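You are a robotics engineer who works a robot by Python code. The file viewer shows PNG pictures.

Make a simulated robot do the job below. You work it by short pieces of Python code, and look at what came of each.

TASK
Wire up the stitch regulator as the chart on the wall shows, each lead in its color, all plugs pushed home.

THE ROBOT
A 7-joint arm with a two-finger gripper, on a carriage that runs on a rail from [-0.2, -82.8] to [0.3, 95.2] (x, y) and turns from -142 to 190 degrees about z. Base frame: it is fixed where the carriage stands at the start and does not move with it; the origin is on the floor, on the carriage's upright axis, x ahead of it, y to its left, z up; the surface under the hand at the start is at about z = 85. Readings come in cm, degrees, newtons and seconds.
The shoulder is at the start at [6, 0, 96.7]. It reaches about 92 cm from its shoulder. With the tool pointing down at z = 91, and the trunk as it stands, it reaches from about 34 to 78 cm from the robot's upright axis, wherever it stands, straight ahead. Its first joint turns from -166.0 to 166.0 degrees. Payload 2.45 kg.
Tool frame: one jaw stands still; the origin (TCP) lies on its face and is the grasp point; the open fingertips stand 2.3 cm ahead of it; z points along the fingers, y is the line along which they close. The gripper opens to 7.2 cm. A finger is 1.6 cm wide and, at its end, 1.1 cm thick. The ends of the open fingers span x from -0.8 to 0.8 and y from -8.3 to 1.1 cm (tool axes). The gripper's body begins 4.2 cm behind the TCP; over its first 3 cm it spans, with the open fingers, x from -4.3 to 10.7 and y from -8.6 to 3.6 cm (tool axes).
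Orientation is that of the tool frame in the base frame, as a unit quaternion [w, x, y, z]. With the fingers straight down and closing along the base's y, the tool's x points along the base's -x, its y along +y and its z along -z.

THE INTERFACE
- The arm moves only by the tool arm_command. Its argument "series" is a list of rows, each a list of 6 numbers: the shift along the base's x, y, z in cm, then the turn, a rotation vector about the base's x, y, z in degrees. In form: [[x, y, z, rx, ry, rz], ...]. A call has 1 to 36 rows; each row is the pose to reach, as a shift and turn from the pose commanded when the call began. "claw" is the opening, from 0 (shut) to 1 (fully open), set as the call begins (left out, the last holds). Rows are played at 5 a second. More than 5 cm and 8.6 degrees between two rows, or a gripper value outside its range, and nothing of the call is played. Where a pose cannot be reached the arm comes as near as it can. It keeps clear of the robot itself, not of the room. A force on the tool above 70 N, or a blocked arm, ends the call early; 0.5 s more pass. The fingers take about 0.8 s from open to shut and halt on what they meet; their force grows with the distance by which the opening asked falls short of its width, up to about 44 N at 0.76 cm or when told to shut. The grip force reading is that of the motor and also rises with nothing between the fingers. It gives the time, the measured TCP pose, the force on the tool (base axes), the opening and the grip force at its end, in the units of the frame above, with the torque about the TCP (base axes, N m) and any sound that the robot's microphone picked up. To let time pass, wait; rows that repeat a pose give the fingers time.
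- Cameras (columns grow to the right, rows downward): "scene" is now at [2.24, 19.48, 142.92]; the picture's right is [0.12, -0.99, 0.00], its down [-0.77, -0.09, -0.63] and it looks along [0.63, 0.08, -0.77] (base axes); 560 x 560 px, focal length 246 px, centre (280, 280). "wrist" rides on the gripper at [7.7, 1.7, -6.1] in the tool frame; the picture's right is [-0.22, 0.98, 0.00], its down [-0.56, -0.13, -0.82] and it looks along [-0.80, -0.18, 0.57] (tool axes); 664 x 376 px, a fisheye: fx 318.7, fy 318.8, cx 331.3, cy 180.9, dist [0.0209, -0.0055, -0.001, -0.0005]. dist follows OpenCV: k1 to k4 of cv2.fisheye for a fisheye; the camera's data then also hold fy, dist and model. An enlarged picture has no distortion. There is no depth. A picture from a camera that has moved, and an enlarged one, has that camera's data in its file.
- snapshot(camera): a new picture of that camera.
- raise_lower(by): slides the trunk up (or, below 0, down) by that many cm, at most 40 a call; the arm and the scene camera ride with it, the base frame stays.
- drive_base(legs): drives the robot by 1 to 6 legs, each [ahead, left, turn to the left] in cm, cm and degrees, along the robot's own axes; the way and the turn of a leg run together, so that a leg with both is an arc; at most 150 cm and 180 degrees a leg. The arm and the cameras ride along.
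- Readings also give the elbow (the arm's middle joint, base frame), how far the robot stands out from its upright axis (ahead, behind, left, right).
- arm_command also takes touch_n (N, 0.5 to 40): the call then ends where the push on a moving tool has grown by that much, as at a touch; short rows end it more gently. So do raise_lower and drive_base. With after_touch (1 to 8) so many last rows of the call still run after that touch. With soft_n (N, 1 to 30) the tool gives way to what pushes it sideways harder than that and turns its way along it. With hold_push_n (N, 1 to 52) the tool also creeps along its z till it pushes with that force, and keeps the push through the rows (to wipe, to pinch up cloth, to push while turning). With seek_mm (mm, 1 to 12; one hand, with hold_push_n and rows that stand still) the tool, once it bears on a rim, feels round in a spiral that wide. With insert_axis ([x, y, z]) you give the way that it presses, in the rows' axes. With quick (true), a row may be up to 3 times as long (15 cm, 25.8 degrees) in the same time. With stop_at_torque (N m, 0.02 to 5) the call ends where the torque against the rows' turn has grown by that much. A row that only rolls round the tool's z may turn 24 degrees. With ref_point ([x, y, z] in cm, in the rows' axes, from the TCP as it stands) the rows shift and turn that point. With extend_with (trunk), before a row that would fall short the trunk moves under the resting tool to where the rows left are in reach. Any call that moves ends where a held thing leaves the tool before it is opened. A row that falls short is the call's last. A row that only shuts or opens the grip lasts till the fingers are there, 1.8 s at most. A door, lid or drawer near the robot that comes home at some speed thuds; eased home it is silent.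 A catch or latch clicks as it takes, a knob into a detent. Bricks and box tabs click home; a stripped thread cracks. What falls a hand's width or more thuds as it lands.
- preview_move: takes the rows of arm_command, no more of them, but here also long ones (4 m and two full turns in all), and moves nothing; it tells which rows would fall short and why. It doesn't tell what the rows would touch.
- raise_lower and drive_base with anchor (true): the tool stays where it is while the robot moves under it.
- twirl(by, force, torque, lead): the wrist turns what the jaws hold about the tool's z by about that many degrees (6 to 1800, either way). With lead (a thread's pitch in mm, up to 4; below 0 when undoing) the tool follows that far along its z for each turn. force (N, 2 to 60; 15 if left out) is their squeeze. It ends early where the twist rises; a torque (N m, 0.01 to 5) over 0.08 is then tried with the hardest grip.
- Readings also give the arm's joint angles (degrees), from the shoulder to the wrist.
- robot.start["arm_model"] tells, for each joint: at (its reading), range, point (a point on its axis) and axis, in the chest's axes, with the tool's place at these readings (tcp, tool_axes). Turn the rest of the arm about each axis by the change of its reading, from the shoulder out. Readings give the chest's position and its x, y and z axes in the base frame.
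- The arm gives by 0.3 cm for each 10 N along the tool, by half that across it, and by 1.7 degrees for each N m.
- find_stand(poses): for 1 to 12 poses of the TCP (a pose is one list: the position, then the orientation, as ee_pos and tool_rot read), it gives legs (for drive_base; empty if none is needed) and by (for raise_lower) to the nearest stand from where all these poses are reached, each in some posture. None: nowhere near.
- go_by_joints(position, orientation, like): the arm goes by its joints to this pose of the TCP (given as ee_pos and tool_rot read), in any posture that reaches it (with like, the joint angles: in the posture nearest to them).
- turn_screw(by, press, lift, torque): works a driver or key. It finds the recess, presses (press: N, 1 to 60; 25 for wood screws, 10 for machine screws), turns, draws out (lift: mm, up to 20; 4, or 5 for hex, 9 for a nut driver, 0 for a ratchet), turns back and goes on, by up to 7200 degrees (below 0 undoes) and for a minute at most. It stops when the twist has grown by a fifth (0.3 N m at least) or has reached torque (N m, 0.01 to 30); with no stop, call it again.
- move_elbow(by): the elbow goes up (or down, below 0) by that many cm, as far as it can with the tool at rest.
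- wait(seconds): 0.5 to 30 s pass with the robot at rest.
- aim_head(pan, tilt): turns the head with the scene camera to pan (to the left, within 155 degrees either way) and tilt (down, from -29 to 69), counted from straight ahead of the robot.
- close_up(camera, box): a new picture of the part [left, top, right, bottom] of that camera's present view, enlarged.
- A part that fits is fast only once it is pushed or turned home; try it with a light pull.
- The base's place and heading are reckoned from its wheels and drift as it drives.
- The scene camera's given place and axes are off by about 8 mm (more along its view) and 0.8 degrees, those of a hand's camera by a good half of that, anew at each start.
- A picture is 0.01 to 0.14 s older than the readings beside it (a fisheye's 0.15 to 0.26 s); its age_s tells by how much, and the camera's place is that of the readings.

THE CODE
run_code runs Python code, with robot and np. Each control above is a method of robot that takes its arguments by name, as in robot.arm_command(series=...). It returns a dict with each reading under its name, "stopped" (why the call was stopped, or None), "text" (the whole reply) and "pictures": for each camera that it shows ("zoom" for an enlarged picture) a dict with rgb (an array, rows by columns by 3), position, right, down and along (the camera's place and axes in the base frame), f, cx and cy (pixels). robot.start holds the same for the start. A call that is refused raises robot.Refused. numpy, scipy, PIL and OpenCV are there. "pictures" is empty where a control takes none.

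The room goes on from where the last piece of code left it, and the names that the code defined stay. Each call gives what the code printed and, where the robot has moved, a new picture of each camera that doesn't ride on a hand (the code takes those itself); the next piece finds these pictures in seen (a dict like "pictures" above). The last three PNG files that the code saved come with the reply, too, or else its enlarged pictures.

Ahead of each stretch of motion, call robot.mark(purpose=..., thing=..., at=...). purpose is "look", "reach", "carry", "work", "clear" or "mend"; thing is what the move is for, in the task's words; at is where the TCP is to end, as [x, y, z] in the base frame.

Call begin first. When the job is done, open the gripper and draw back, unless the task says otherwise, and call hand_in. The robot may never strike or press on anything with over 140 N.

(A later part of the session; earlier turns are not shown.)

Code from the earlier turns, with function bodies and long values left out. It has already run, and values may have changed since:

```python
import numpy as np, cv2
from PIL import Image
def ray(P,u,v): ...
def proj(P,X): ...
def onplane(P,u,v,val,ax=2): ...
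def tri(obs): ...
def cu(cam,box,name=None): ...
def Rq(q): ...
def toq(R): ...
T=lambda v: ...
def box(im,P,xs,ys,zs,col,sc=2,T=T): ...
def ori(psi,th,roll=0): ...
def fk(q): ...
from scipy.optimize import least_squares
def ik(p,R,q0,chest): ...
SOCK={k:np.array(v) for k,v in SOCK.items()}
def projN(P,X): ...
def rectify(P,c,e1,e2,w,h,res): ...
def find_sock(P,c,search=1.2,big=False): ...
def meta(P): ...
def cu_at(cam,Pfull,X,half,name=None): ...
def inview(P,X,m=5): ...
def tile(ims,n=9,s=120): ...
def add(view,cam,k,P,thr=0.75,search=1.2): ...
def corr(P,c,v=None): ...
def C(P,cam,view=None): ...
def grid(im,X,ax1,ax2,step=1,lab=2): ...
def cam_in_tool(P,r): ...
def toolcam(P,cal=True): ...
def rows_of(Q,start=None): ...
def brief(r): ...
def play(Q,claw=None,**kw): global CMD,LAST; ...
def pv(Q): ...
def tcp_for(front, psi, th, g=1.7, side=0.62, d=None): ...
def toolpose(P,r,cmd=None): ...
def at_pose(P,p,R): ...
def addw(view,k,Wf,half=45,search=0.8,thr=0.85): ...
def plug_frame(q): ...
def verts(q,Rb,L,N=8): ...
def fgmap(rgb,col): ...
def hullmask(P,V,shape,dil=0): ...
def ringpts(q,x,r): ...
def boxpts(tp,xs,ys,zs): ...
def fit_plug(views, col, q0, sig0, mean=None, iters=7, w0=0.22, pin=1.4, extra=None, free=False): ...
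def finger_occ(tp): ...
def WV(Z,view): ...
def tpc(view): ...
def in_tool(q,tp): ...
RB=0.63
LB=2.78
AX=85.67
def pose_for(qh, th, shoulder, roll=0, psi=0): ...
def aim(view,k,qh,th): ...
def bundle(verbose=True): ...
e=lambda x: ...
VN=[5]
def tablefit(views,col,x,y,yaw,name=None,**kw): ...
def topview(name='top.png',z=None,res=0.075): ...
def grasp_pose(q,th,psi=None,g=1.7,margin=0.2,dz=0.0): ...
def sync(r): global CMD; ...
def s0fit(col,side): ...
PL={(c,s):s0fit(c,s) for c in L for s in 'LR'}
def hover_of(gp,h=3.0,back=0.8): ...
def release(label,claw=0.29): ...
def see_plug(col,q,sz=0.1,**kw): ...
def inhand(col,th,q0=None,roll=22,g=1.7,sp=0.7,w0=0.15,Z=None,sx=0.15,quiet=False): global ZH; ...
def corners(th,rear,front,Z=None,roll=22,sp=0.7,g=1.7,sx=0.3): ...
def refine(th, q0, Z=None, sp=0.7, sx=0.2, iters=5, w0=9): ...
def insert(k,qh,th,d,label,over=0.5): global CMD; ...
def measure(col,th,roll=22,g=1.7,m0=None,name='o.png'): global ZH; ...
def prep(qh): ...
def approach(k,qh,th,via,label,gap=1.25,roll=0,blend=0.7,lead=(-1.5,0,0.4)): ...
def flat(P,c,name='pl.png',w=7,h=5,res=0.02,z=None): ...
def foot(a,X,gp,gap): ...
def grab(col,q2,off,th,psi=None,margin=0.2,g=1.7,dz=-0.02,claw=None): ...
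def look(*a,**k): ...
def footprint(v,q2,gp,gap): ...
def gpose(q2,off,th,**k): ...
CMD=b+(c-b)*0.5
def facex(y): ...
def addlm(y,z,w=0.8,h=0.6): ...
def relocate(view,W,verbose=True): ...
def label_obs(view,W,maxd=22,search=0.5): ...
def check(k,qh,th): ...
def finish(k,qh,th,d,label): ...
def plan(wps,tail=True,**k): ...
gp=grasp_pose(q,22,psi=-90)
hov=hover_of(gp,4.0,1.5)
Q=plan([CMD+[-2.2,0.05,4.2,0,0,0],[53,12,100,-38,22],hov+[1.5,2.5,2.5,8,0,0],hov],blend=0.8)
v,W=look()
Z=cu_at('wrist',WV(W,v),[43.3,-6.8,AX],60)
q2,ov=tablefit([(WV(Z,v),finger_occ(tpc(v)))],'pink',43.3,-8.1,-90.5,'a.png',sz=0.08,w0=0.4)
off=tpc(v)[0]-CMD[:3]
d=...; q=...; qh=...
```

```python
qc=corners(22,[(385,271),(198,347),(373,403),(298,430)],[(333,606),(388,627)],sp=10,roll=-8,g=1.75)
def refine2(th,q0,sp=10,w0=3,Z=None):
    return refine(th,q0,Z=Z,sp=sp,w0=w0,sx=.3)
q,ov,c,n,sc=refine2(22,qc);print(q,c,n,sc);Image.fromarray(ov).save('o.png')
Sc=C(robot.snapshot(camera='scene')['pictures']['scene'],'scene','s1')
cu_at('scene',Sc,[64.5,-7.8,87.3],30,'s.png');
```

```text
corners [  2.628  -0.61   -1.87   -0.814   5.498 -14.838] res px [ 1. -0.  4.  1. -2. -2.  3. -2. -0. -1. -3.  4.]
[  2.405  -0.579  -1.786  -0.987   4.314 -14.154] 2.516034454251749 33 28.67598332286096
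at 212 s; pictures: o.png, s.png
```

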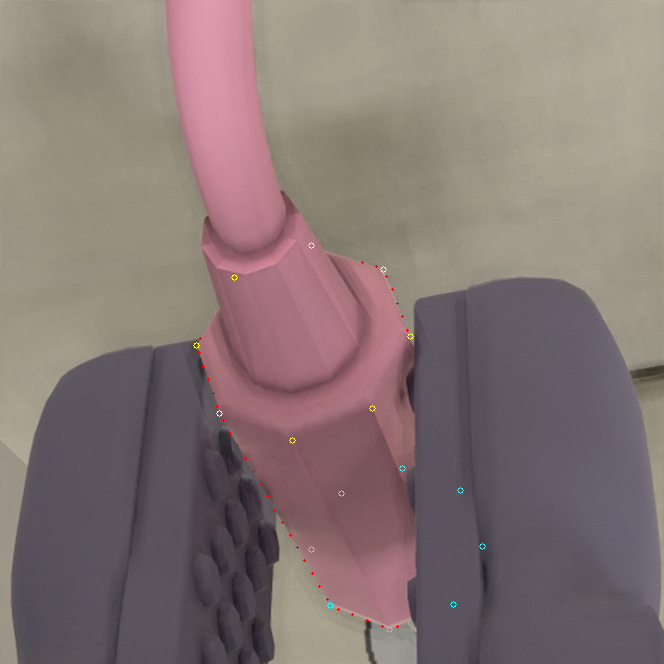

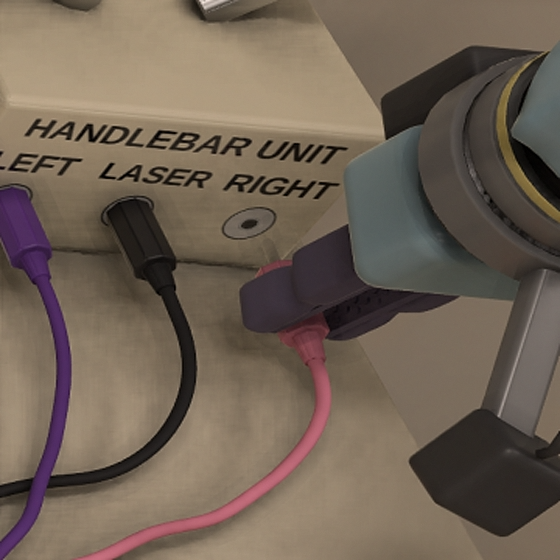

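```python
qn=q.copy();qn[4]+=0.6;qn[3]*=0.3;qn[2]-=0.05;qn[0]+=0.08
v=f'w{VN[0]}';o=tpc(v)[0]-CMD[:3]
t=pose_for(qn,22,SOCK['RIGHT']-[2.3,0,0]);t[:3]-=o*[0.7,1,0.9];print(t,CMD)
r=play(plan([t],w=2.5,v=1))
v,W=look();relocate(v,W)
ZH=cu('wrist',[265,45,375,155]);q_,ov,c,n,sc=refine2(22,q);print(q_,c,n,sc);Image.fromarray(ov).save('o.png')
d,ax,sh=aim(v,'RIGHT',qn,22)
```

```text
[62.837 -7.471 89.063  0.296 17.086  0.   ] [62.27  -7.371 89.077  0.185 22.319  0.   ]
t 213.0 stop None | ee [62.73, -7.43, 89.14] ee-cmd [-0.11  0.04  0.08] rot err [ 0.11 -0.16 -0.28] | F [0.2, -0.9, 0.5] gap 1.15 grip 44.4 | q [53.5, 54.3, 35.8, 71.6, -40.1, 55.3, -33.9]
    joints allow a turn about the tool's z of: [280.0, -150.0]
w48 0 sockets 17 labels; off [-0.07 -0.11  0.07 -0.01  0.13  0.11] max res 0.6 label shift [ 0.    -0.146 -0.127]
[  2.397  -0.577  -1.784  -0.988   4.251 -14.154] 2.1089117014680334 33 28.865496364541066
shoulder [65.136 -7.894 87.237] axis deg y,z [-0.111  0.258] socket - tip [ 0.813 -0.042 -0.062] | tool-cmd [-0.03   0.147  0.206]
at 213 s; pictures: scene, w.png, o.png
```

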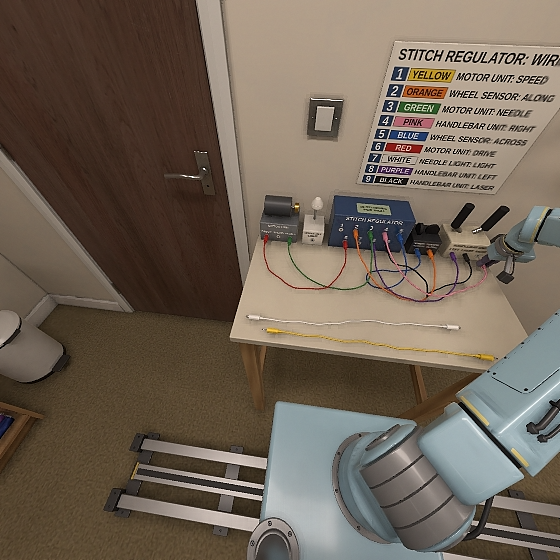

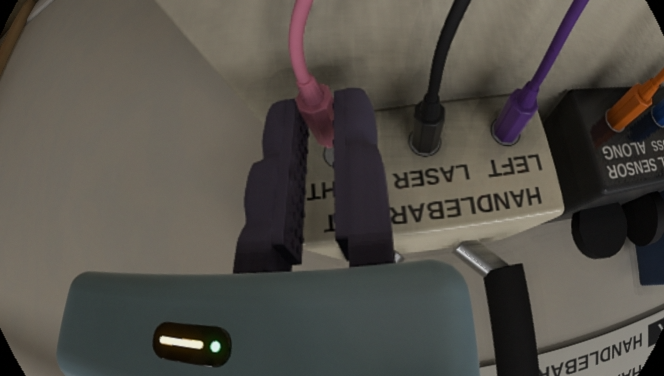

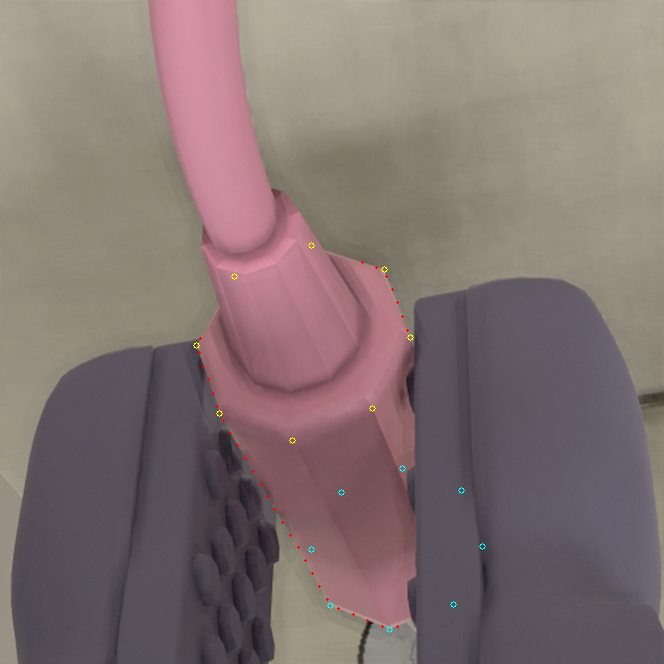

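```python
ok=finish('RIGHT',qn,22,d+[0,0,0.02],'pink plug into handlebar unit RIGHT')
Sc=topview()
```

```text
t 214.7 stop stopped in row 6: the force on the tool changed by as much as was asked; the commanded pose now lies on the row's line, as far along as the tool got | ee [63.47, -7.68, 89.1] ee-cmd [-0.92 -0.17  0.08] rot err [ 0.36  0.4  -0.36] | F [-1.9, 1.0, 0.5] gap 1.15 grip 43.5 | q [52.3, 55.3, 35.2, 69.1, -40.3, 57.2, -34.7]
    joints allow a turn about the tool's z of: [280.0, -150.0] / stopped in row 6: the force on the tool changed by as much as was asked; the commanded pose now lies on the row's line, as far along as the tool got
home: False
w49 0 sockets 16 labels; off [-0.09  0.    0.02  0.04  0.12 -0.03] max res 0.2 label shift [ 0.    -0.108  0.029]
shoulder [65.839 -8.058 87.077] axis deg y,z [-0.321 -0.335] socket - tip [0.11  0.127 0.112] | tool-cmd [0.063 0.025 0.115]
at 215 s; pictures: scene, w.png, top.png
```

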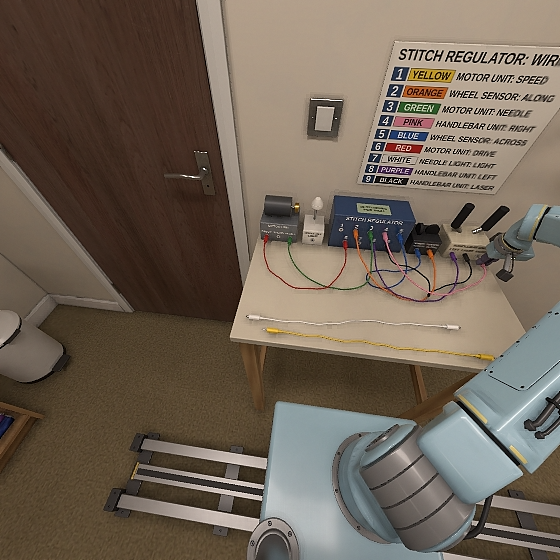

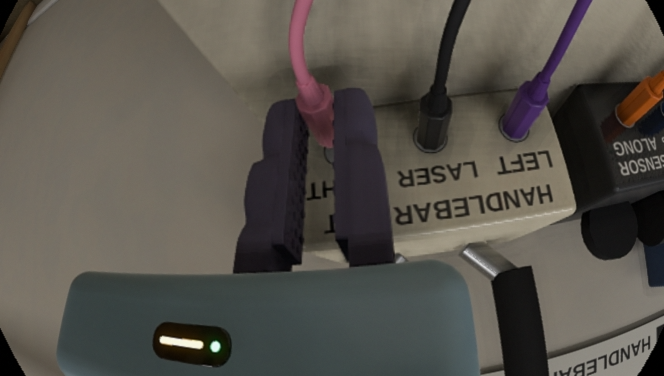

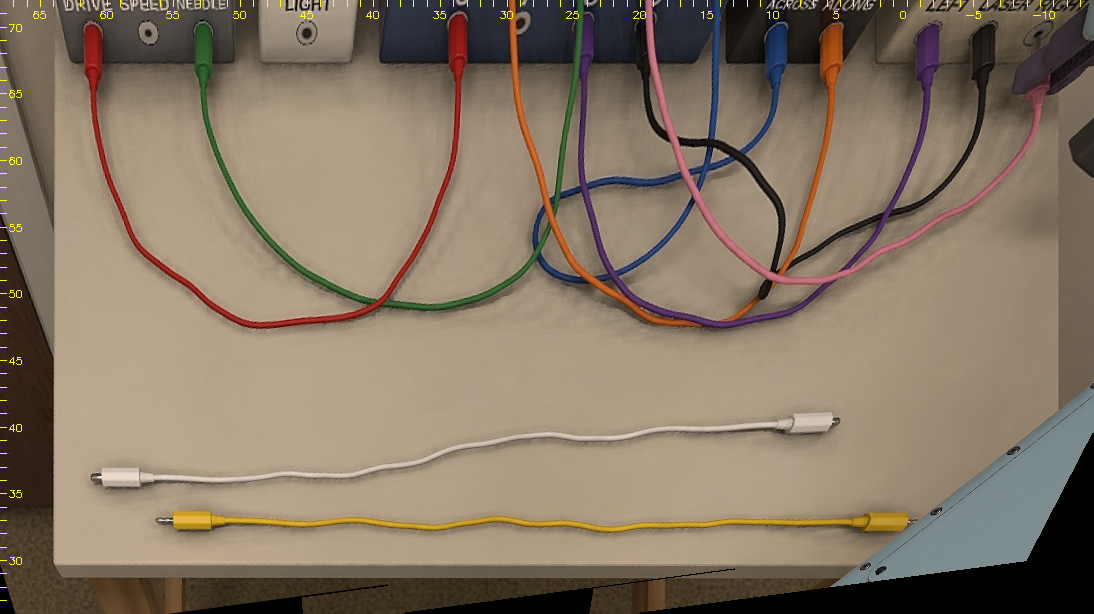

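```python
ZH=cu('wrist',[265,45,375,155]);q_,ov,c,n,sc=refine2(22,q);print(q_,c,n,sc);Image.fromarray(ov).save('o.png')
Zs=C(cu_at('scene',Sc,SOCK['RIGHT']-[1,0,0],16,'s.png'),'scene','s1')
print(CMD,projN(Zs,SOCK['RIGHT']))
```

```text
[  2.406  -0.571  -1.79   -0.683   4.313 -14.343] 1.8795797604477518 33 30.792064177317137
[63.47  -7.513 89.021  0.296 17.086  0.   ] [261.629 244.614]
at 215 s; pictures: o.png, s.png
```

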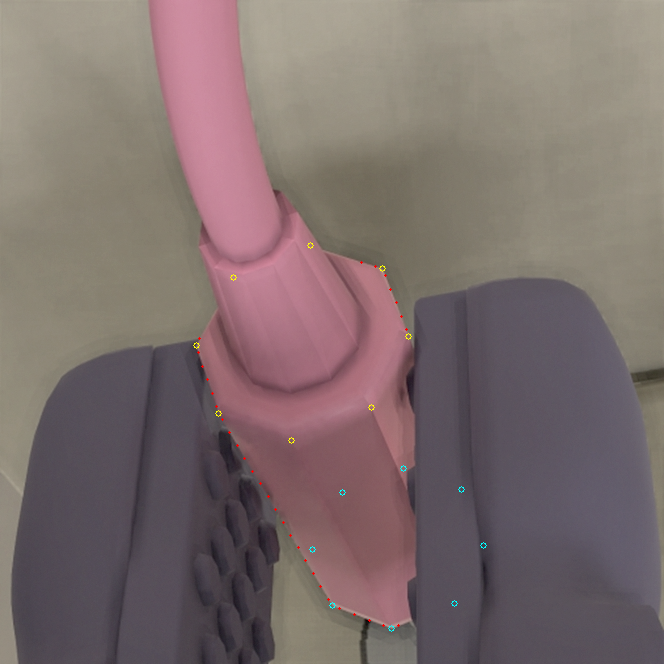

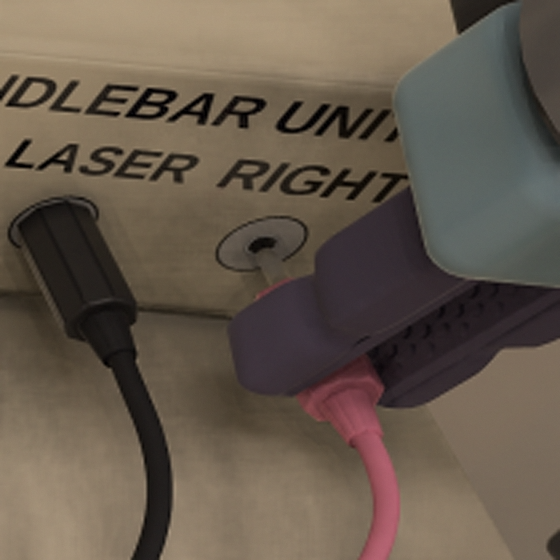

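```python
robot.mark(purpose='mend', thing='pink plug at handlebar unit RIGHT', at=[float(t) for t in CMD[:3]+[-0.2,0.1,0.1]])
r=play(np.array([CMD+[-0.2,0.04,0.04,0,0,0],CMD+[-0.25,0.11,0.11,0,0,0],CMD+[-0.25,0.11,0.11,0,0,0]]))
v,W=look(cmd=False);relocate(v,W);d,ax,sh=aim(v,'RIGHT',qn,22)
if np.hypot(d[1],d[2])<0.15:
    ok=finish('RIGHT',qn,22,d*[1,0.8,0.8]+[-0.1,0,0],'pink plug into handlebar unit RIGHT')
```

```text
t 215.3 stop None | ee [63.22, -7.51, 89.15] ee-cmd [ 0.   -0.11  0.02] rot err [-0.21 -0.29 -0.44] | F [0.2, 1.0, 0.5] gap 1.15 grip 43.6 | q [52.6, 54.6, 35.3, 70.4, -40.2, 55.6, -33.8]
    joints allow a turn about the tool's z of: [280.0, -150.0]
w50 0 sockets 16 labels; off [ 0.03 -0.03  0.02  0.04  0.09  0.01] max res 0.3 label shift [ 0.    -0.072 -0.035]
shoulder [65.715 -7.958 87.208] axis deg y,z [-0.458  0.317] socket - tip [ 0.234  0.03  -0.035] | tool-cmd [0.167 0.037 0.104]
t 217.1 stop None | ee [64.09, -7.33, 89.19] ee-cmd [-0.01  0.05  0.09] rot err [-0.21 -0.29 -0.44] | F [-4.3, -0.7, 2.6] gap 1.15 grip 43.8 | q [51.5, 55.5, 35.0, 68.2, -40.3, 56.9, -34.3]
    joints allow a turn about the tool's z of: [270.0, -150.0]
t 218.2 stop None | ee [64.68, -7.33, 89.2] ee-cmd [-0.57  0.05  0.1 ] rot err [ 0.03  0.29 -0.52] | F [-15.4, 2.3, 2.4] gap 1.15 grip 43.5 | q [50.2, 56.5, 34.3, 65.5, -40.7, 59.2, -35.1]
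    joints allow a turn about the tool's z of: [270.0, -140.0] / heard: snap
t 218.8 stop None | ee [64.65, -7.34, 89.17] ee-cmd [0.01 0.04 0.07] rot err [-0.13 -0.29 -0.2 ] | F [3.7, -2.1, 0.3] gap 1.17 grip 43.5 | q [50.7, 56.2, 34.7, 66.5, -40.4, 57.9, -35.0]
    joints allow a turn about the tool's z of: [270.0, -140.0]
home: True
w51 0 sockets 14 labels; off [ 0.11 -0.02 -0.1   0.1   0.02  0.01] max res 0.3 label shift [ 0.     0.037 -0.058]
shoulder [67.208 -7.927 87.253] axis deg y,z [-0.31   0.357] socket - tip [-1.259 -0.004 -0.081] | tool-cmd [0.236 0.034 0.177]
at 219 s; pictures: scene, w.png
```

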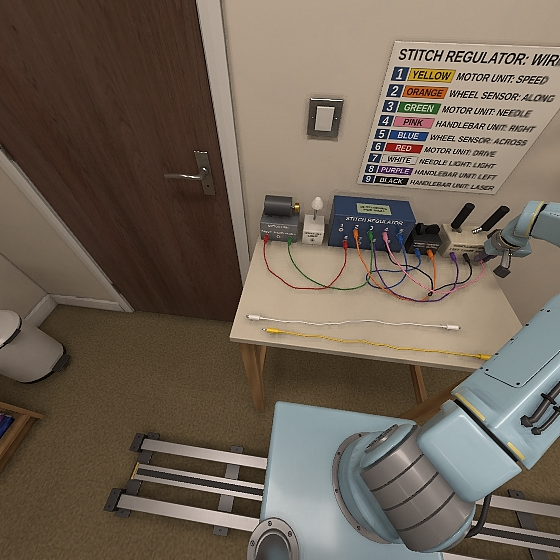

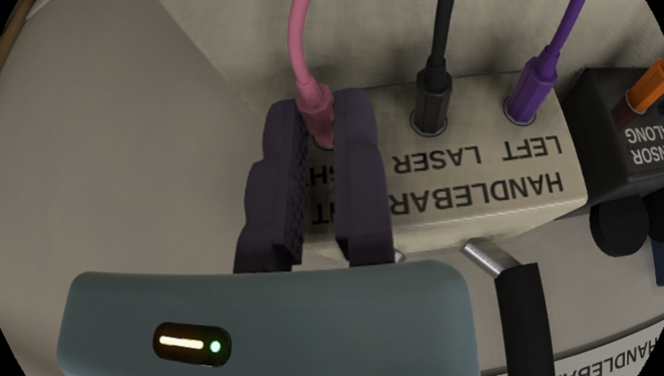

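```python
CMD=CMD+[0.12,0,0.08,0,0,0]
q=PL['white','R'];gp=grasp_pose(q,30,g=2.0);hov=hover_of(gp,3,0.6)
release('pink plug in RIGHT',claw=0.28)
robot.mark(purpose='reach', thing='white lead, right plug', at=[float(t) for t in gp[:3]])
Q=plan([CMD+[-1.8,0.05,4.2,0,0,0],[52,0,96,-42,24],hov+[2,-1,2.5,8,0,0],hov],blend=0.8);pv(Q)
r=play(Q)
q2,off,v,W,Z=see_plug('white',q)
Image.fromarray(np.hstack([Z['rgb'],(np.dstack([fgmap(Z['rgb'],'white')]*3)*255).astype(np.uint8)])).save('a.png')
```

```text
t 220.2 stop None | ee [64.78, -7.33, 89.17] ee-cmd [ 0.02 -0.07 -0.01] rot err [-0.15 -0.41 -0.09] | F [0.3, -0.8, -0.5] gap 2.03 grip 0.0 | q [50.7, 56.0, 34.7, 66.9, -40.3, 57.5, -34.8]
    joints allow a turn about the tool's z of: [270.0, -140.0]
17 rows; every row is in reach
t 223.8 stop None | ee [40.7, 10.0, 90.68] ee-cmd [-0.05  0.03  0.12] rot err [-0.26 -0.43  0.03] | F [-0.2, 0.4, -0.5] gap 2.03 grip 0.1 | q [-3.4, 21.5, -23.7, 133.1, -60.8, 28.3, 110.5]
    joints allow a turn about the tool's z of: [240.0, -290.0]
white on table [ 39.93   6.41  85.48 -88.36  -0.06 -23.49] [53] 0.55 [0.01 0.08 0.04 0.2  0.29 1.09]
tool-cmd [0.011 0.008 0.06 ]
at 224 s; pictures: scene, w.png, o.png, a.png
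```

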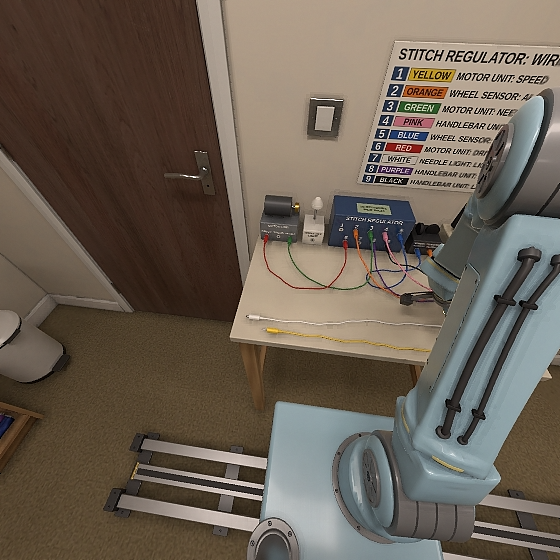

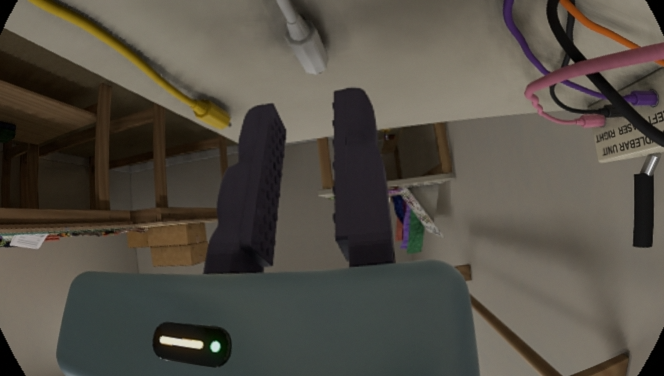

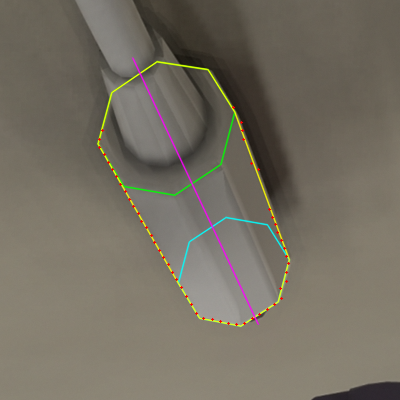

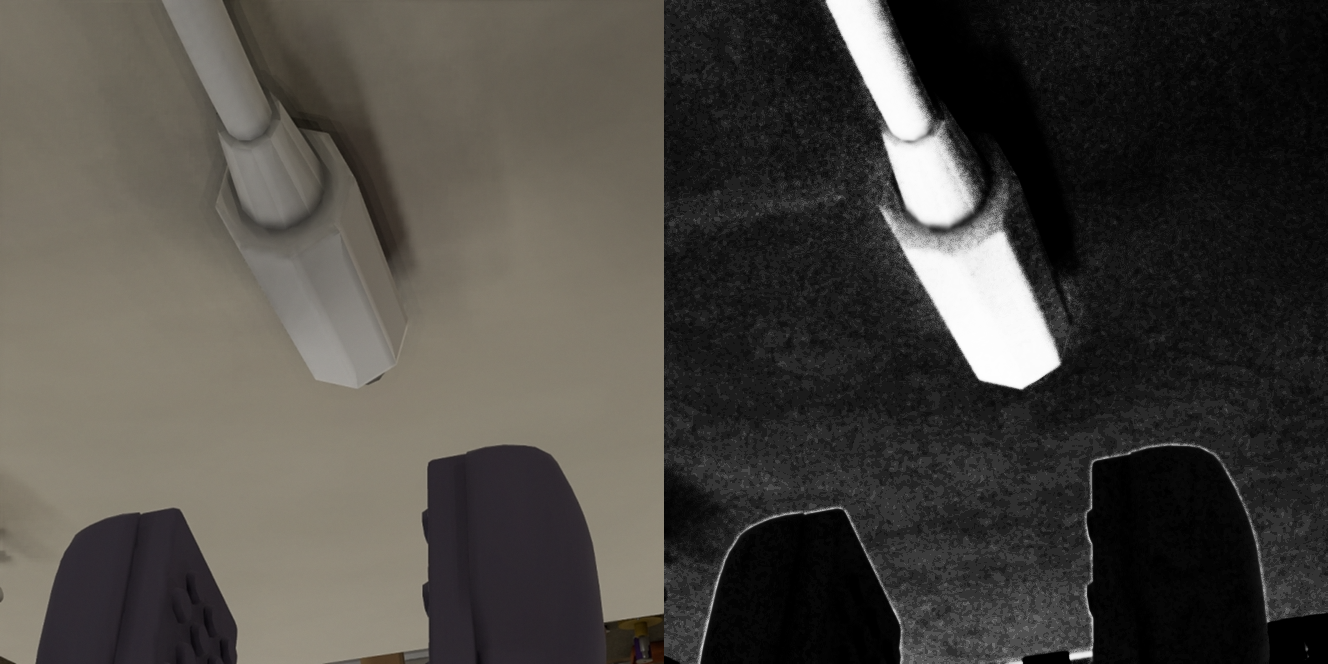

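```python
def table_corners(P,q0,rear,front,sz=0.06):
    m=np.array(q0,float);m[2]=AX;m[4]=0
    def f(q):
        uv=projN(P,verts(q,RB,LB));o=[(q-m)/[.6,.6,sz,8,.3,40]]
        for pts,sl in((front,uv[:8]),(rear,uv[8:])):
            for p in pts: o.append((sl[np.linalg.norm(sl-p,axis=1).argmin()]-p)/1.5)
        return np.concatenate(o)
    s=least_squares(f,q0);print('corners',s.x,(s.fun[6:]*1.5).round(0));return s.x
q3=table_corners(WV(Z,v),q2,[(329,133),(216,205),(354,178)],[(316,379),(358,387),(396,362),(408,320)])
qh=grab('white',q3,off,30,g=2.0,margin=0.28,dz=-0.17)
```

```text
corners [ 39.957   6.464  85.484 -88.365  -0.583 -22.103] [ 1. -0.  0.  1.  0.  2.  0.  2. -1. -1. -0. -0.  0. -2.]
t 226.1 stop stopped in row 5: the force on the tool changed by as much as was asked; the commanded pose now lies on the row's line, as far along as the tool got | ee [40.71, 9.67, 87.33] ee-cmd [-0.06  0.1  -0.03] rot err [-0.17 -0.27 -0.14] | F [0.5, 0.0, 0.9] gap 2.03 grip 0.1 | q [-5.1, 27.1, -26.8, 133.7, -63.5, 22.5, 119.3]
    joints allow a turn about the tool's z of: [230.0, -300.0] / stopped in row 5: the force on the tool changed by as much as was asked; the commanded pose now lies on the row's line, as far along as the tool got
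at 226 s; pictures: scene
```

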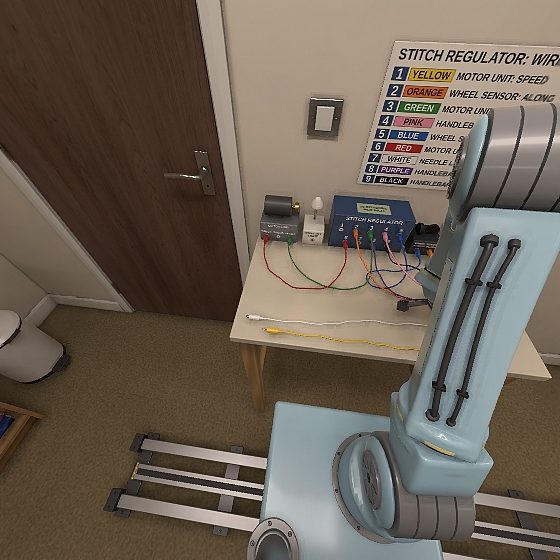

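```python
CMD=CMD+[0,0,0.04,0,0,0]
r=play(np.array([CMD+[0,0,0.03,0,0,0]]),claw=0)
qh=measure('white',30,roll=q3[5],g=2.0)
```

```text
t 226.9 stop None | ee [40.76, 9.68, 87.33] ee-cmd [-0.01  0.11 -0.1 ] rot err [-0.25 -0.31  0.04] | F [0.4, 0.5, -0.4] gap 1.16 grip 42.9 | q [-5.1, 27.2, -26.8, 133.6, -63.4, 22.5, 119.2]
    joints allow a turn about the tool's z of: [230.0, -300.0]
in hand [  3.124  -0.576  -1.746  -0.413  -0.81  -25.658] cost 3.5 n 23 good 21.0
at 227 s; pictures: scene, o.png
```

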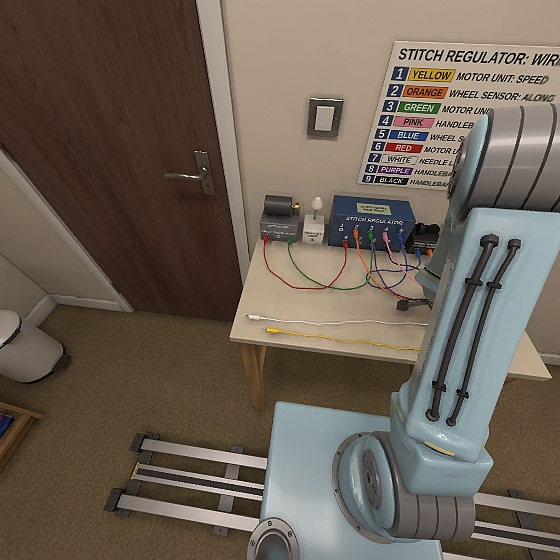

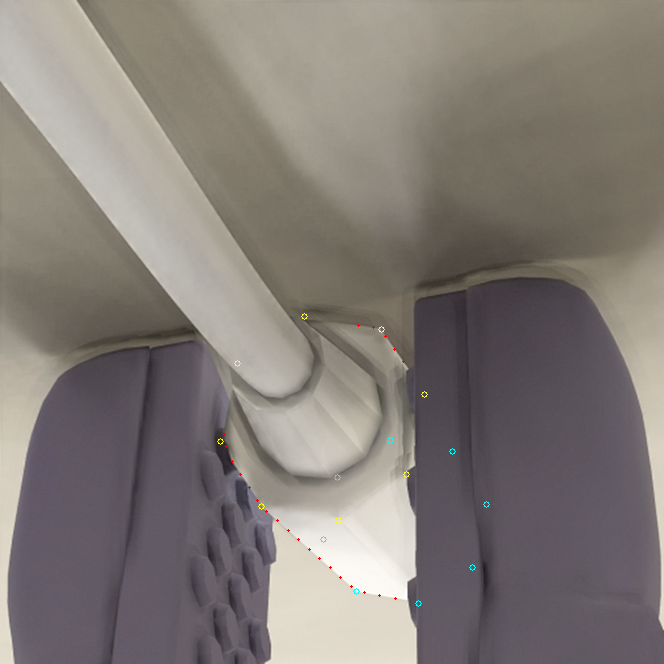

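```python
qh=prep(qh)
pre=pose_for(qh,30,SOCK['7']-[2.3,0,0]);top=pre+[-1.6,-0.2,7.3,0,0,0];print(pre)
Q=plan([CMD+[0.3,0.5,6.5,0,0,0],[45,19,100,-45,30,0],[55,29.5,100,-3,30,0],top],blend=0.8);pv(Q)
robot.mark(purpose='carry', thing='white lead, plug to socket 7', at=[float(t) for t in pre[:3]])
r=play(Q)
v,W=look();relocate(v,W)
ZH=cu('wrist',[265,45,375,155]);q_,ov,c,n,sc=refine2(30,qh+[0,0,.05,0,0,0],sp=3,w0=8);print(q_,c,n,sc);Image.fromarray(ov).save('o.png')
Sc=topview()
```

```text
[61.938 30.43  89.553  0.124 30.405  0.   ]
19 rows; every row is in reach
t 231.2 stop None | ee [60.31, 30.28, 96.97] ee-cmd [-0.03  0.05  0.12] rot err [ 0.14 -0.08 -0.2 ] | F [-0.2, 0.0, 0.4] gap 1.16 grip 43.8 | q [8.4, 23.1, 12.5, 111.7, -25.6, 18.6, 15.6]
    joints allow a turn about the tool's z of: [250.0, -220.0]
w53 ['1', '7'] off [ 0.05 -0.06  0.12 -0.01  0.1   0.05] max res 0.1
w53 2 sockets 13 labels; off [-0.02 -0.04  0.02 -0.02  0.15  0.07] max res 1.0 label shift [ 0.    -0.005 -0.013]
[  3.093  -0.579  -1.744  -0.965  -0.982 -25.869] 3.5812588707928277 23 21.373970897411557
at 231 s; pictures: scene, w.png, o.png, top.png
```

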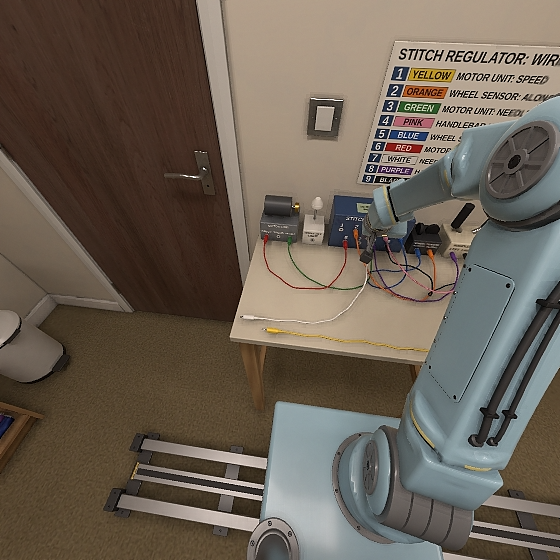

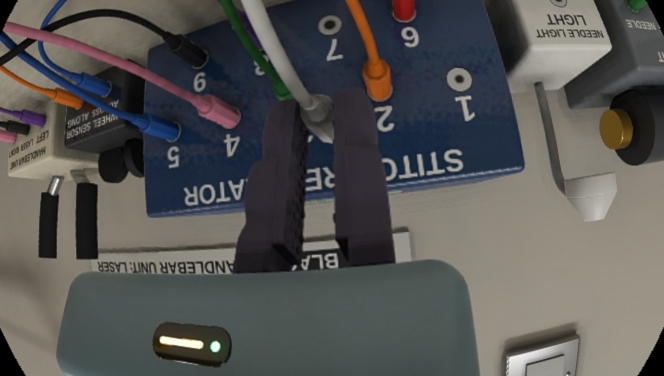

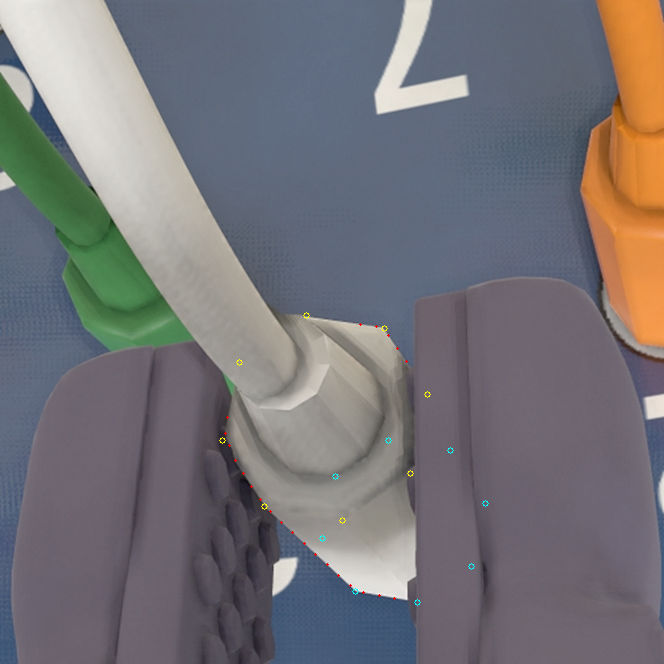

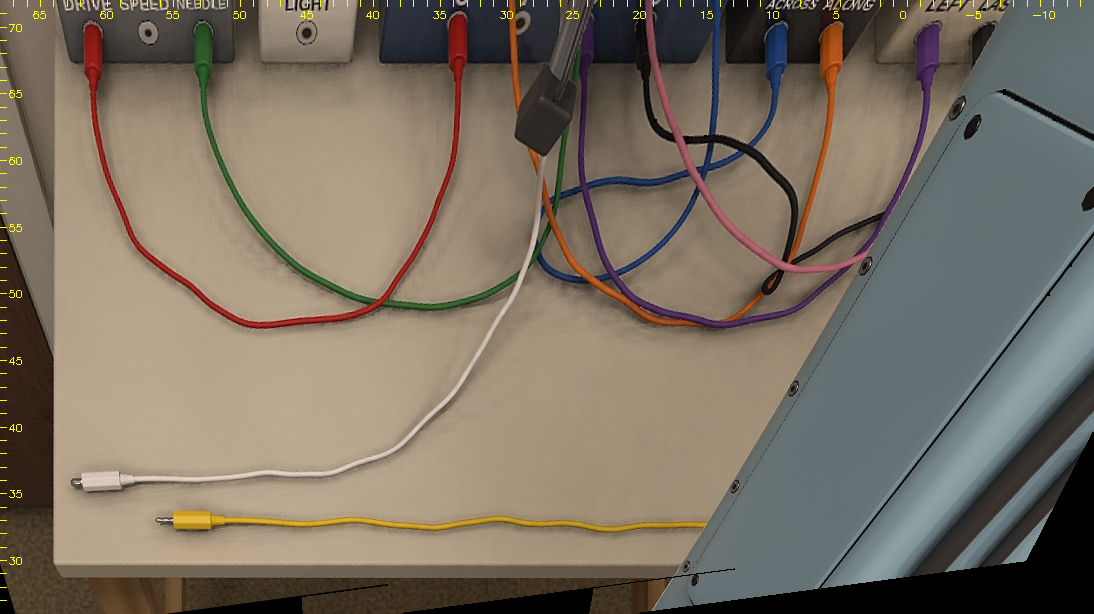

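```python
o=tpc(v)[0]-CMD[:3];print(o)
pre=pose_for(qh,30,SOCK['7']-[2.3,0,0]);pre[:3]-=o*0.7
Q=plan([pre+[-1.0,-0.2,3.5,0,0,0],pre+[-0.5,-0.05,0.4,0,0,0],pre],v=1.3,blend=0.6)
r=play(Q,touch_n=5)
d,q=check('7',qh,30)
Sc=topview()
```

```text
[-0.016  0.181  0.215]
t 234.9 stop None | ee [61.81, 30.38, 89.65] ee-cmd [-0.14  0.08  0.25] rot err [ 0.14 -0.08 -0.2 ] | F [-0.5, -0.1, -0.1] gap 1.16 grip 43.8 | q [1.1, 31.5, 3.4, 112.8, -25.5, 6.6, 22.7]
    joints allow a turn about the tool's z of: [250.0, -240.0]
w54 ['1', 'LIGHT'] off [-0.04  0.01  0.1  -0.11 -0.    0.03] max res 0.1
w54 2 sockets 8 labels; off [-0.   -0.07  0.11 -0.13 -0.01  0.01] max res 0.7 label shift [ 0.    -0.023 -0.012]
in hand [  3.106  -0.567  -1.822  -0.558  -2.794 -28.83 ] cost 6.2 n 22 good 19.6
shoulder [64.927 29.787 87.788] axis deg y,z [-0.055  0.153] socket - tip [ 1.499  0.074 -0.011] | tool-cmd [-0.164  0.056  0.151]
change in hand [-0.02  0.01 -0.08 -0.43 -2.39]
at 235 s; pictures: scene, w.png, o.png, top.png
```

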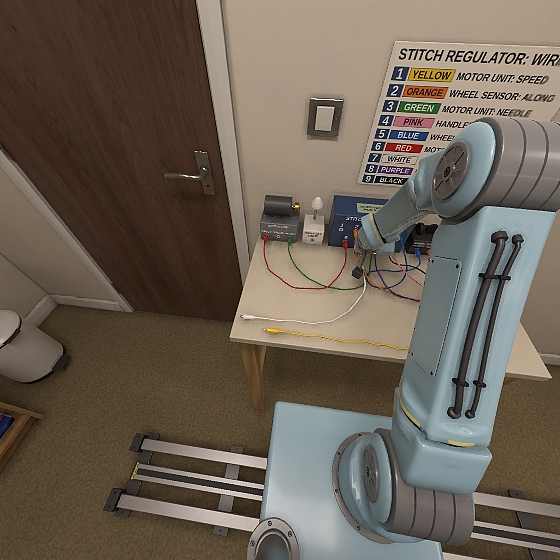

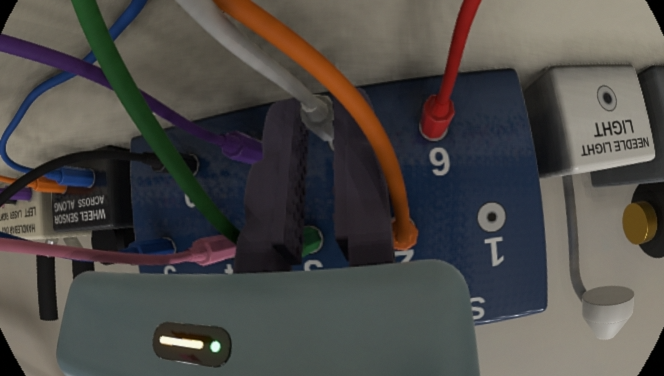

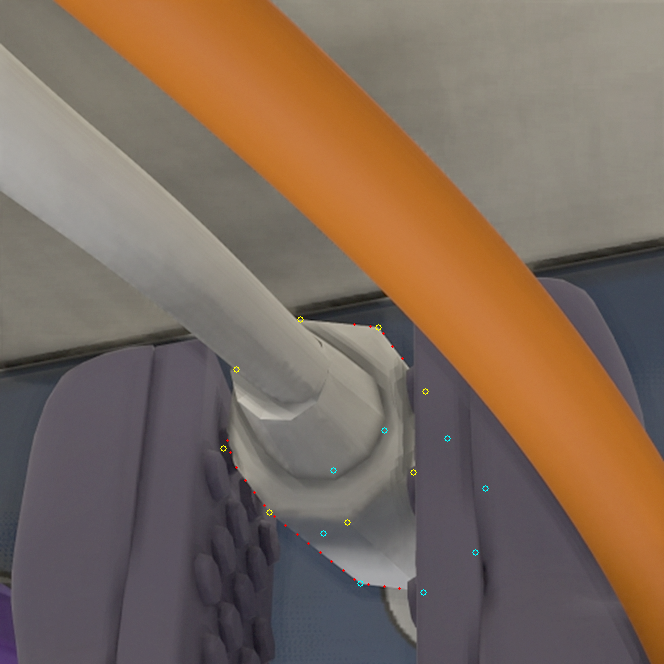

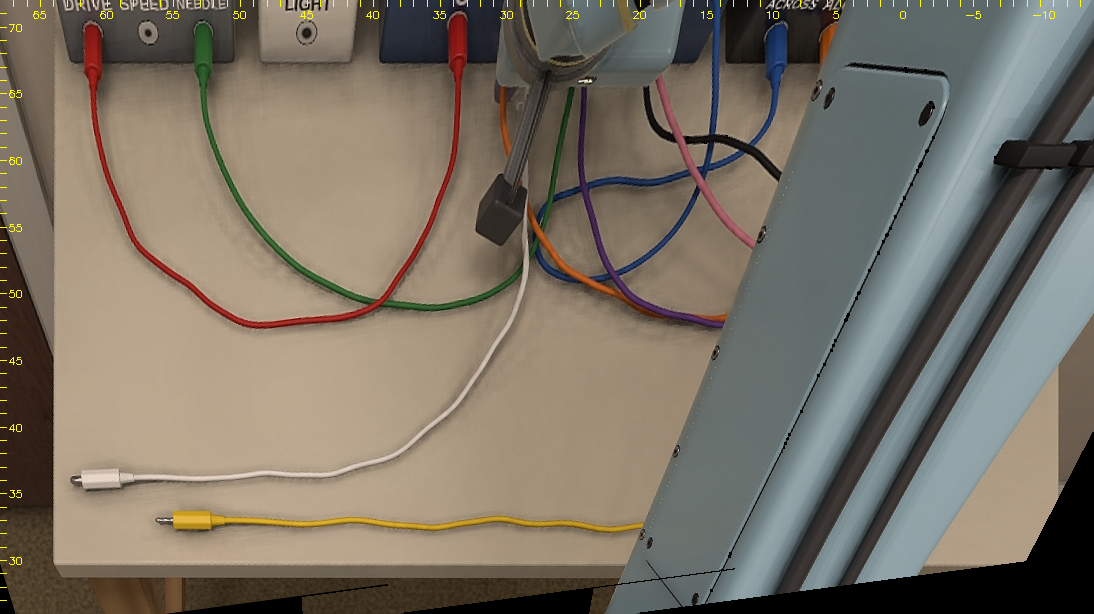

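```python
q,ov,c,n,sc=refine2(30,q,sp=10);print(q,c,n,sc)
qn=q.copy();qn[4]+=0.7;qn[3]*=0.3;qn[2]-=0.05;qn[0]+=0.08
v=f'w{VN[0]}';o=tpc(v)[0]-CMD[:3]
t=pose_for(qn,30,SOCK['7']-[1.75,0,0]);t[:3]-=o*[0.7,1,1];print(t,CMD)
r=play(plan([t],w=1.5,v=0.6),touch_n=5)
v,W=look();relocate(v,W)
ZH=cu('wrist',[265,45,375,155]);q_,ov,c,n,sc=refine2(30,q);print(q_,c,n,sc);Image.fromarray(ov).save('o.png')
qn=q_.copy();qn[4]+=0.7;qn[3]*=0.3;qn[2]-=0.05;qn[0]+=0.08
d,ax,sh=aim(v,'7',qn,30)
```

```text
[  3.077  -0.563  -1.818  -0.761  -3.142 -30.007] 3.7660697514496206 23 21.112770631925123
[62.506 30.354 89.36   0.228 32.442  0.   ] [61.95  30.303 89.403  0.124 30.405  0.   ]
t 236.0 stop None | ee [62.44, 30.32, 89.49] ee-cmd [-0.07 -0.03  0.13] rot err [ 0.36  0.03 -0.24] | F [0.6, 0.1, -0.4] gap 1.16 grip 43.8 | q [0.0, 32.2, 1.9, 112.5, -25.0, 3.9, 23.9]
    joints allow a turn about the tool's z of: [250.0, -240.0]
w55 ['1', 'LIGHT'] off [-0.01  0.04  0.15 -0.1   0.05 -0.01] max res 0.1
w55 2 sockets 8 labels; off [ 0.01  0.02  0.15 -0.1   0.05 -0.01] max res 0.7 label shift [ 0.    -0.012 -0.012]
[  3.303  -0.592  -1.873  -0.304  -3.183 -29.006] 1.236343671840829 17 16.346585892706038
shoulder [65.876 29.878 87.618] axis deg y,z [ 0.074 -0.126] socket - tip [ 0.55  -0.02   0.164] | tool-cmd [-0.09   0.099  0.042]
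at 236 s; pictures: scene, w.png, o.png
```

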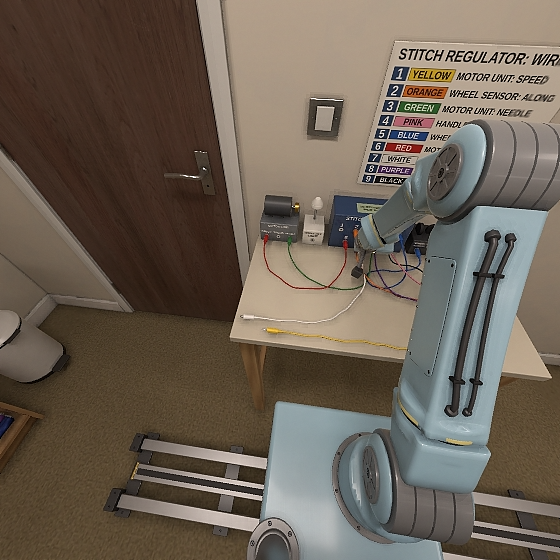

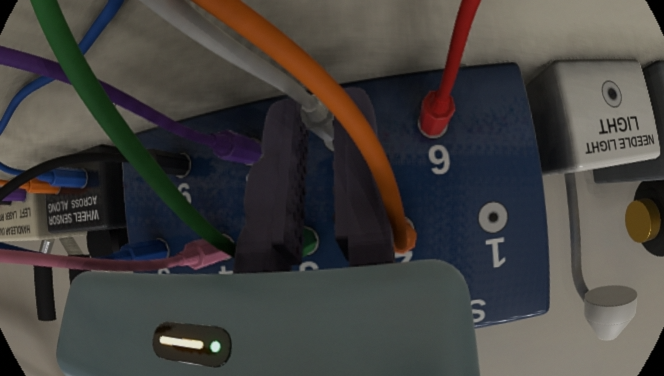

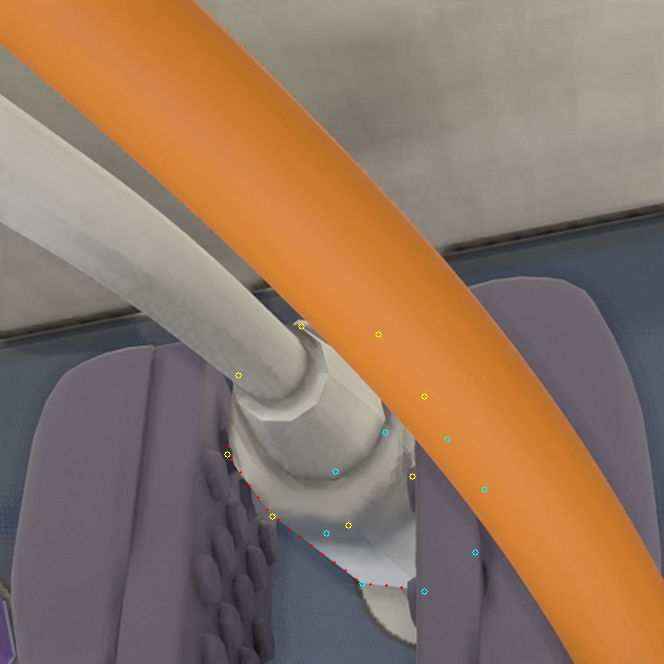

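```python
qn=q.copy();qn[4]+=0.7;qn[3]*=0.3;qn[2]-=0.05;qn[0]+=0.12;qn[1]=-0.575
d,ax,sh=aim(v,'7',qn,30)
ok=finish('7',qn,30,d,'white plug into socket 7')
Sc=topview()
```

```text
shoulder [65.687 29.894 87.665] axis deg y,z [-0.063 -0.086] socket - tip [ 0.739 -0.033  0.116] | tool-cmd [-0.09   0.099  0.042]
t 237.4 stop None | ee [63.5, 30.38, 89.57] ee-cmd [-0.25  0.06  0.09] rot err [ 0.21  0.5  -0.53] | F [-6.6, -1.4, 0.2] gap 1.16 grip 43.9 | q [0.8, 33.0, 3.1, 110.2, -25.3, 6.2, 22.9]
    joints allow a turn about the tool's z of: [250.0, -240.0]
t 238.4 stop None | ee [63.94, 30.41, 89.63] ee-cmd [-0.75  0.09  0.15] rot err [ 0.24  0.87 -0.64] | F [-20.7, -0.1, 1.0] gap 1.16 grip 43.8 | q [1.5, 33.7, 4.0, 108.6, -25.5, 7.9, 22.1]
    joints allow a turn about the tool's z of: [250.0, -230.0] / heard: snap
t 239.2 stop None | ee [63.92, 30.38, 89.59] ee-cmd [-0.03  0.06  0.11] rot err [ 0.47  0.28 -0.21] | F [-1.1, 1.7, -0.9] gap 1.16 grip 43.5 | q [1.4, 33.5, 3.7, 109.3, -25.3, 6.4, 22.4]
    joints allow a turn about the tool's z of: [250.0, -240.0]
home: True
w56 ['1', 'LIGHT'] off [-0.11  0.03  0.01  0.02  0.08 -0.06] max res 0.1
w56 2 sockets 7 labels; off [-0.11 -0.01  0.04  0.03  0.07 -0.07] max res 0.7 label shift [ 0.    -0.022 -0.012]
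shoulder [67.265 29.885 87.817] axis deg y,z [-0.24  -0.254] socket - tip [-0.839 -0.021 -0.034] | tool-cmd [0.054 0.131 0.089]
at 239 s; pictures: scene, w.png, top.png
```

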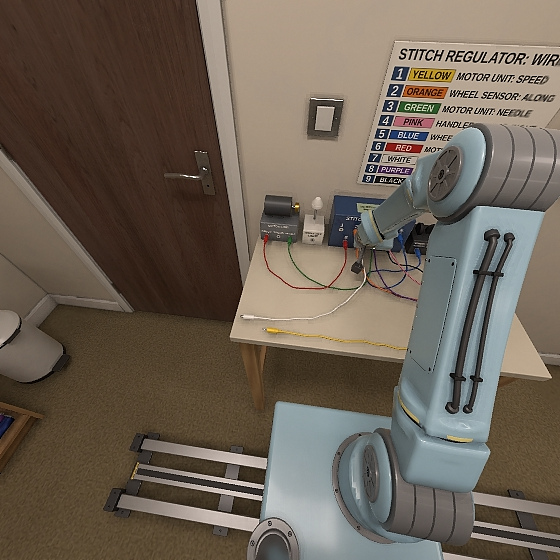

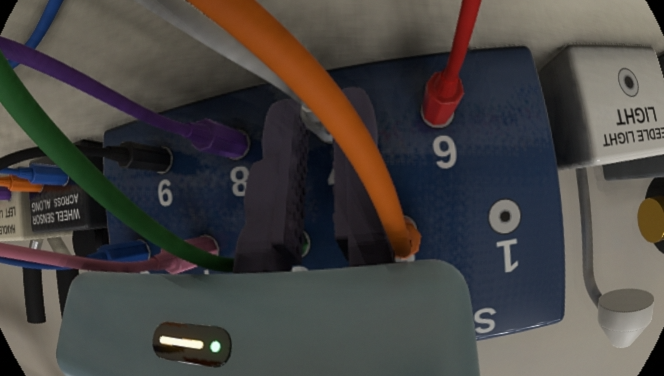

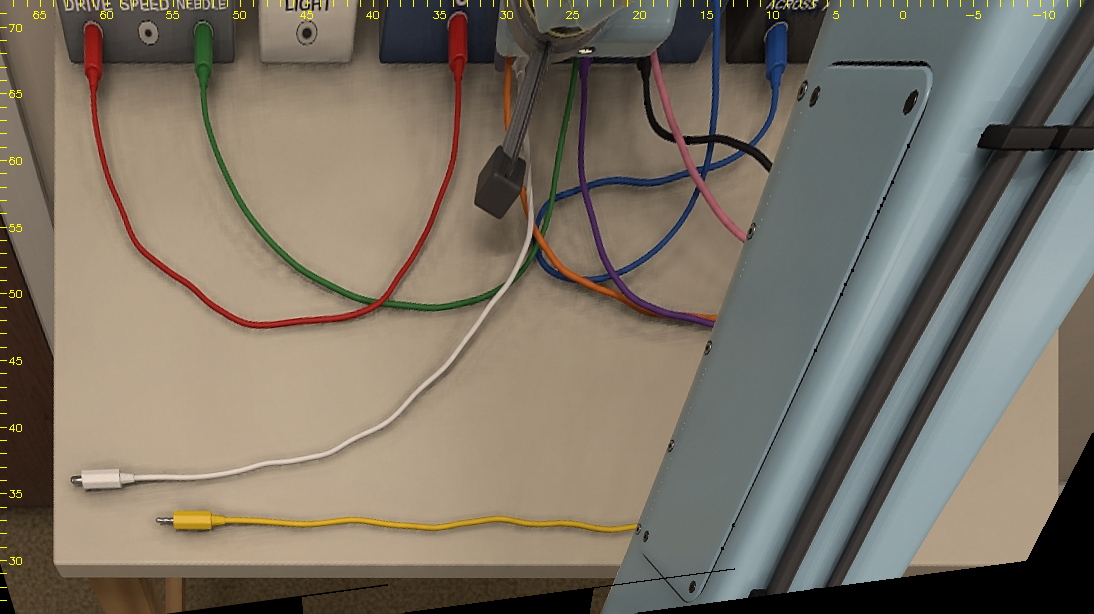

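```python
robot.mark(purpose='clear', thing='white plug in socket 7', at=[float(t) for t in CMD[:3]+[-3,0,7.5]])
c0=CMD.copy()
Q=np.vstack([c0+[0,0.05,0,0,0,0],c0+[0,0.08,0,0,0,0],plan([c0+[-1.4,0.03,2.3,0,0,0],c0+[-3.0,0,7.5,0,0,0]],start=c0+[0,0.08,0,0,0,0],v=2.0,tail=False)])
r=play(Q,claw=0.22)
q=np.array([35.9,61.7,AX,90.5,0,22]);gp=grasp_pose(q,22);hov=hover_of(gp)
robot.mark(purpose='reach', thing='white lead, other plug', at=[float(t) for t in gp[:3]])
Q=plan([[51,40,99,35,27],hov+[2.5,-3,3,-10,0,0],hov],blend=0.8);pv(Q)
r=play(Q,claw=0.3)
q2,off,v,W,Z=see_plug('white',q)
Image.fromarray(Z['rgb']).save('a.png')
```

```text
t 241.9 stop None | ee [60.8, 30.28, 97.18] ee-cmd [-0.15 -0.04  0.2 ] rot err [ 0.36 -0.19 -0.24] | F [-0.4, -0.3, 0.5] gap 1.54 grip 0.1 | q [7.1, 23.3, 10.8, 111.9, -24.8, 15.3, 16.8]
    joints allow a turn about the tool's z of: [250.0, -220.0]
17 rows; every row is in reach
t 245.5 stop None | ee [35.12, 58.45, 90.61] ee-cmd [0.02 0.04 0.01] rot err [-0.16  0.11 -0.23] | F [-0.4, -0.4, -0.4] gap 2.11 grip 0.0 | q [6.7, 29.8, 56.0, 130.4, -32.0, 21.1, -29.1]
    joints allow a turn about the tool's z of: [360.0, -170.0]
white on table [35.88 61.74 85.53 92.27 -0.21 16.67] [70] 0.57 [0.01 0.08 0.05 0.19 0.32 1.37]
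tool-cmd [0.038 0.005 0.044]
at 246 s; pictures: scene, w.png, o.png, a.png
```

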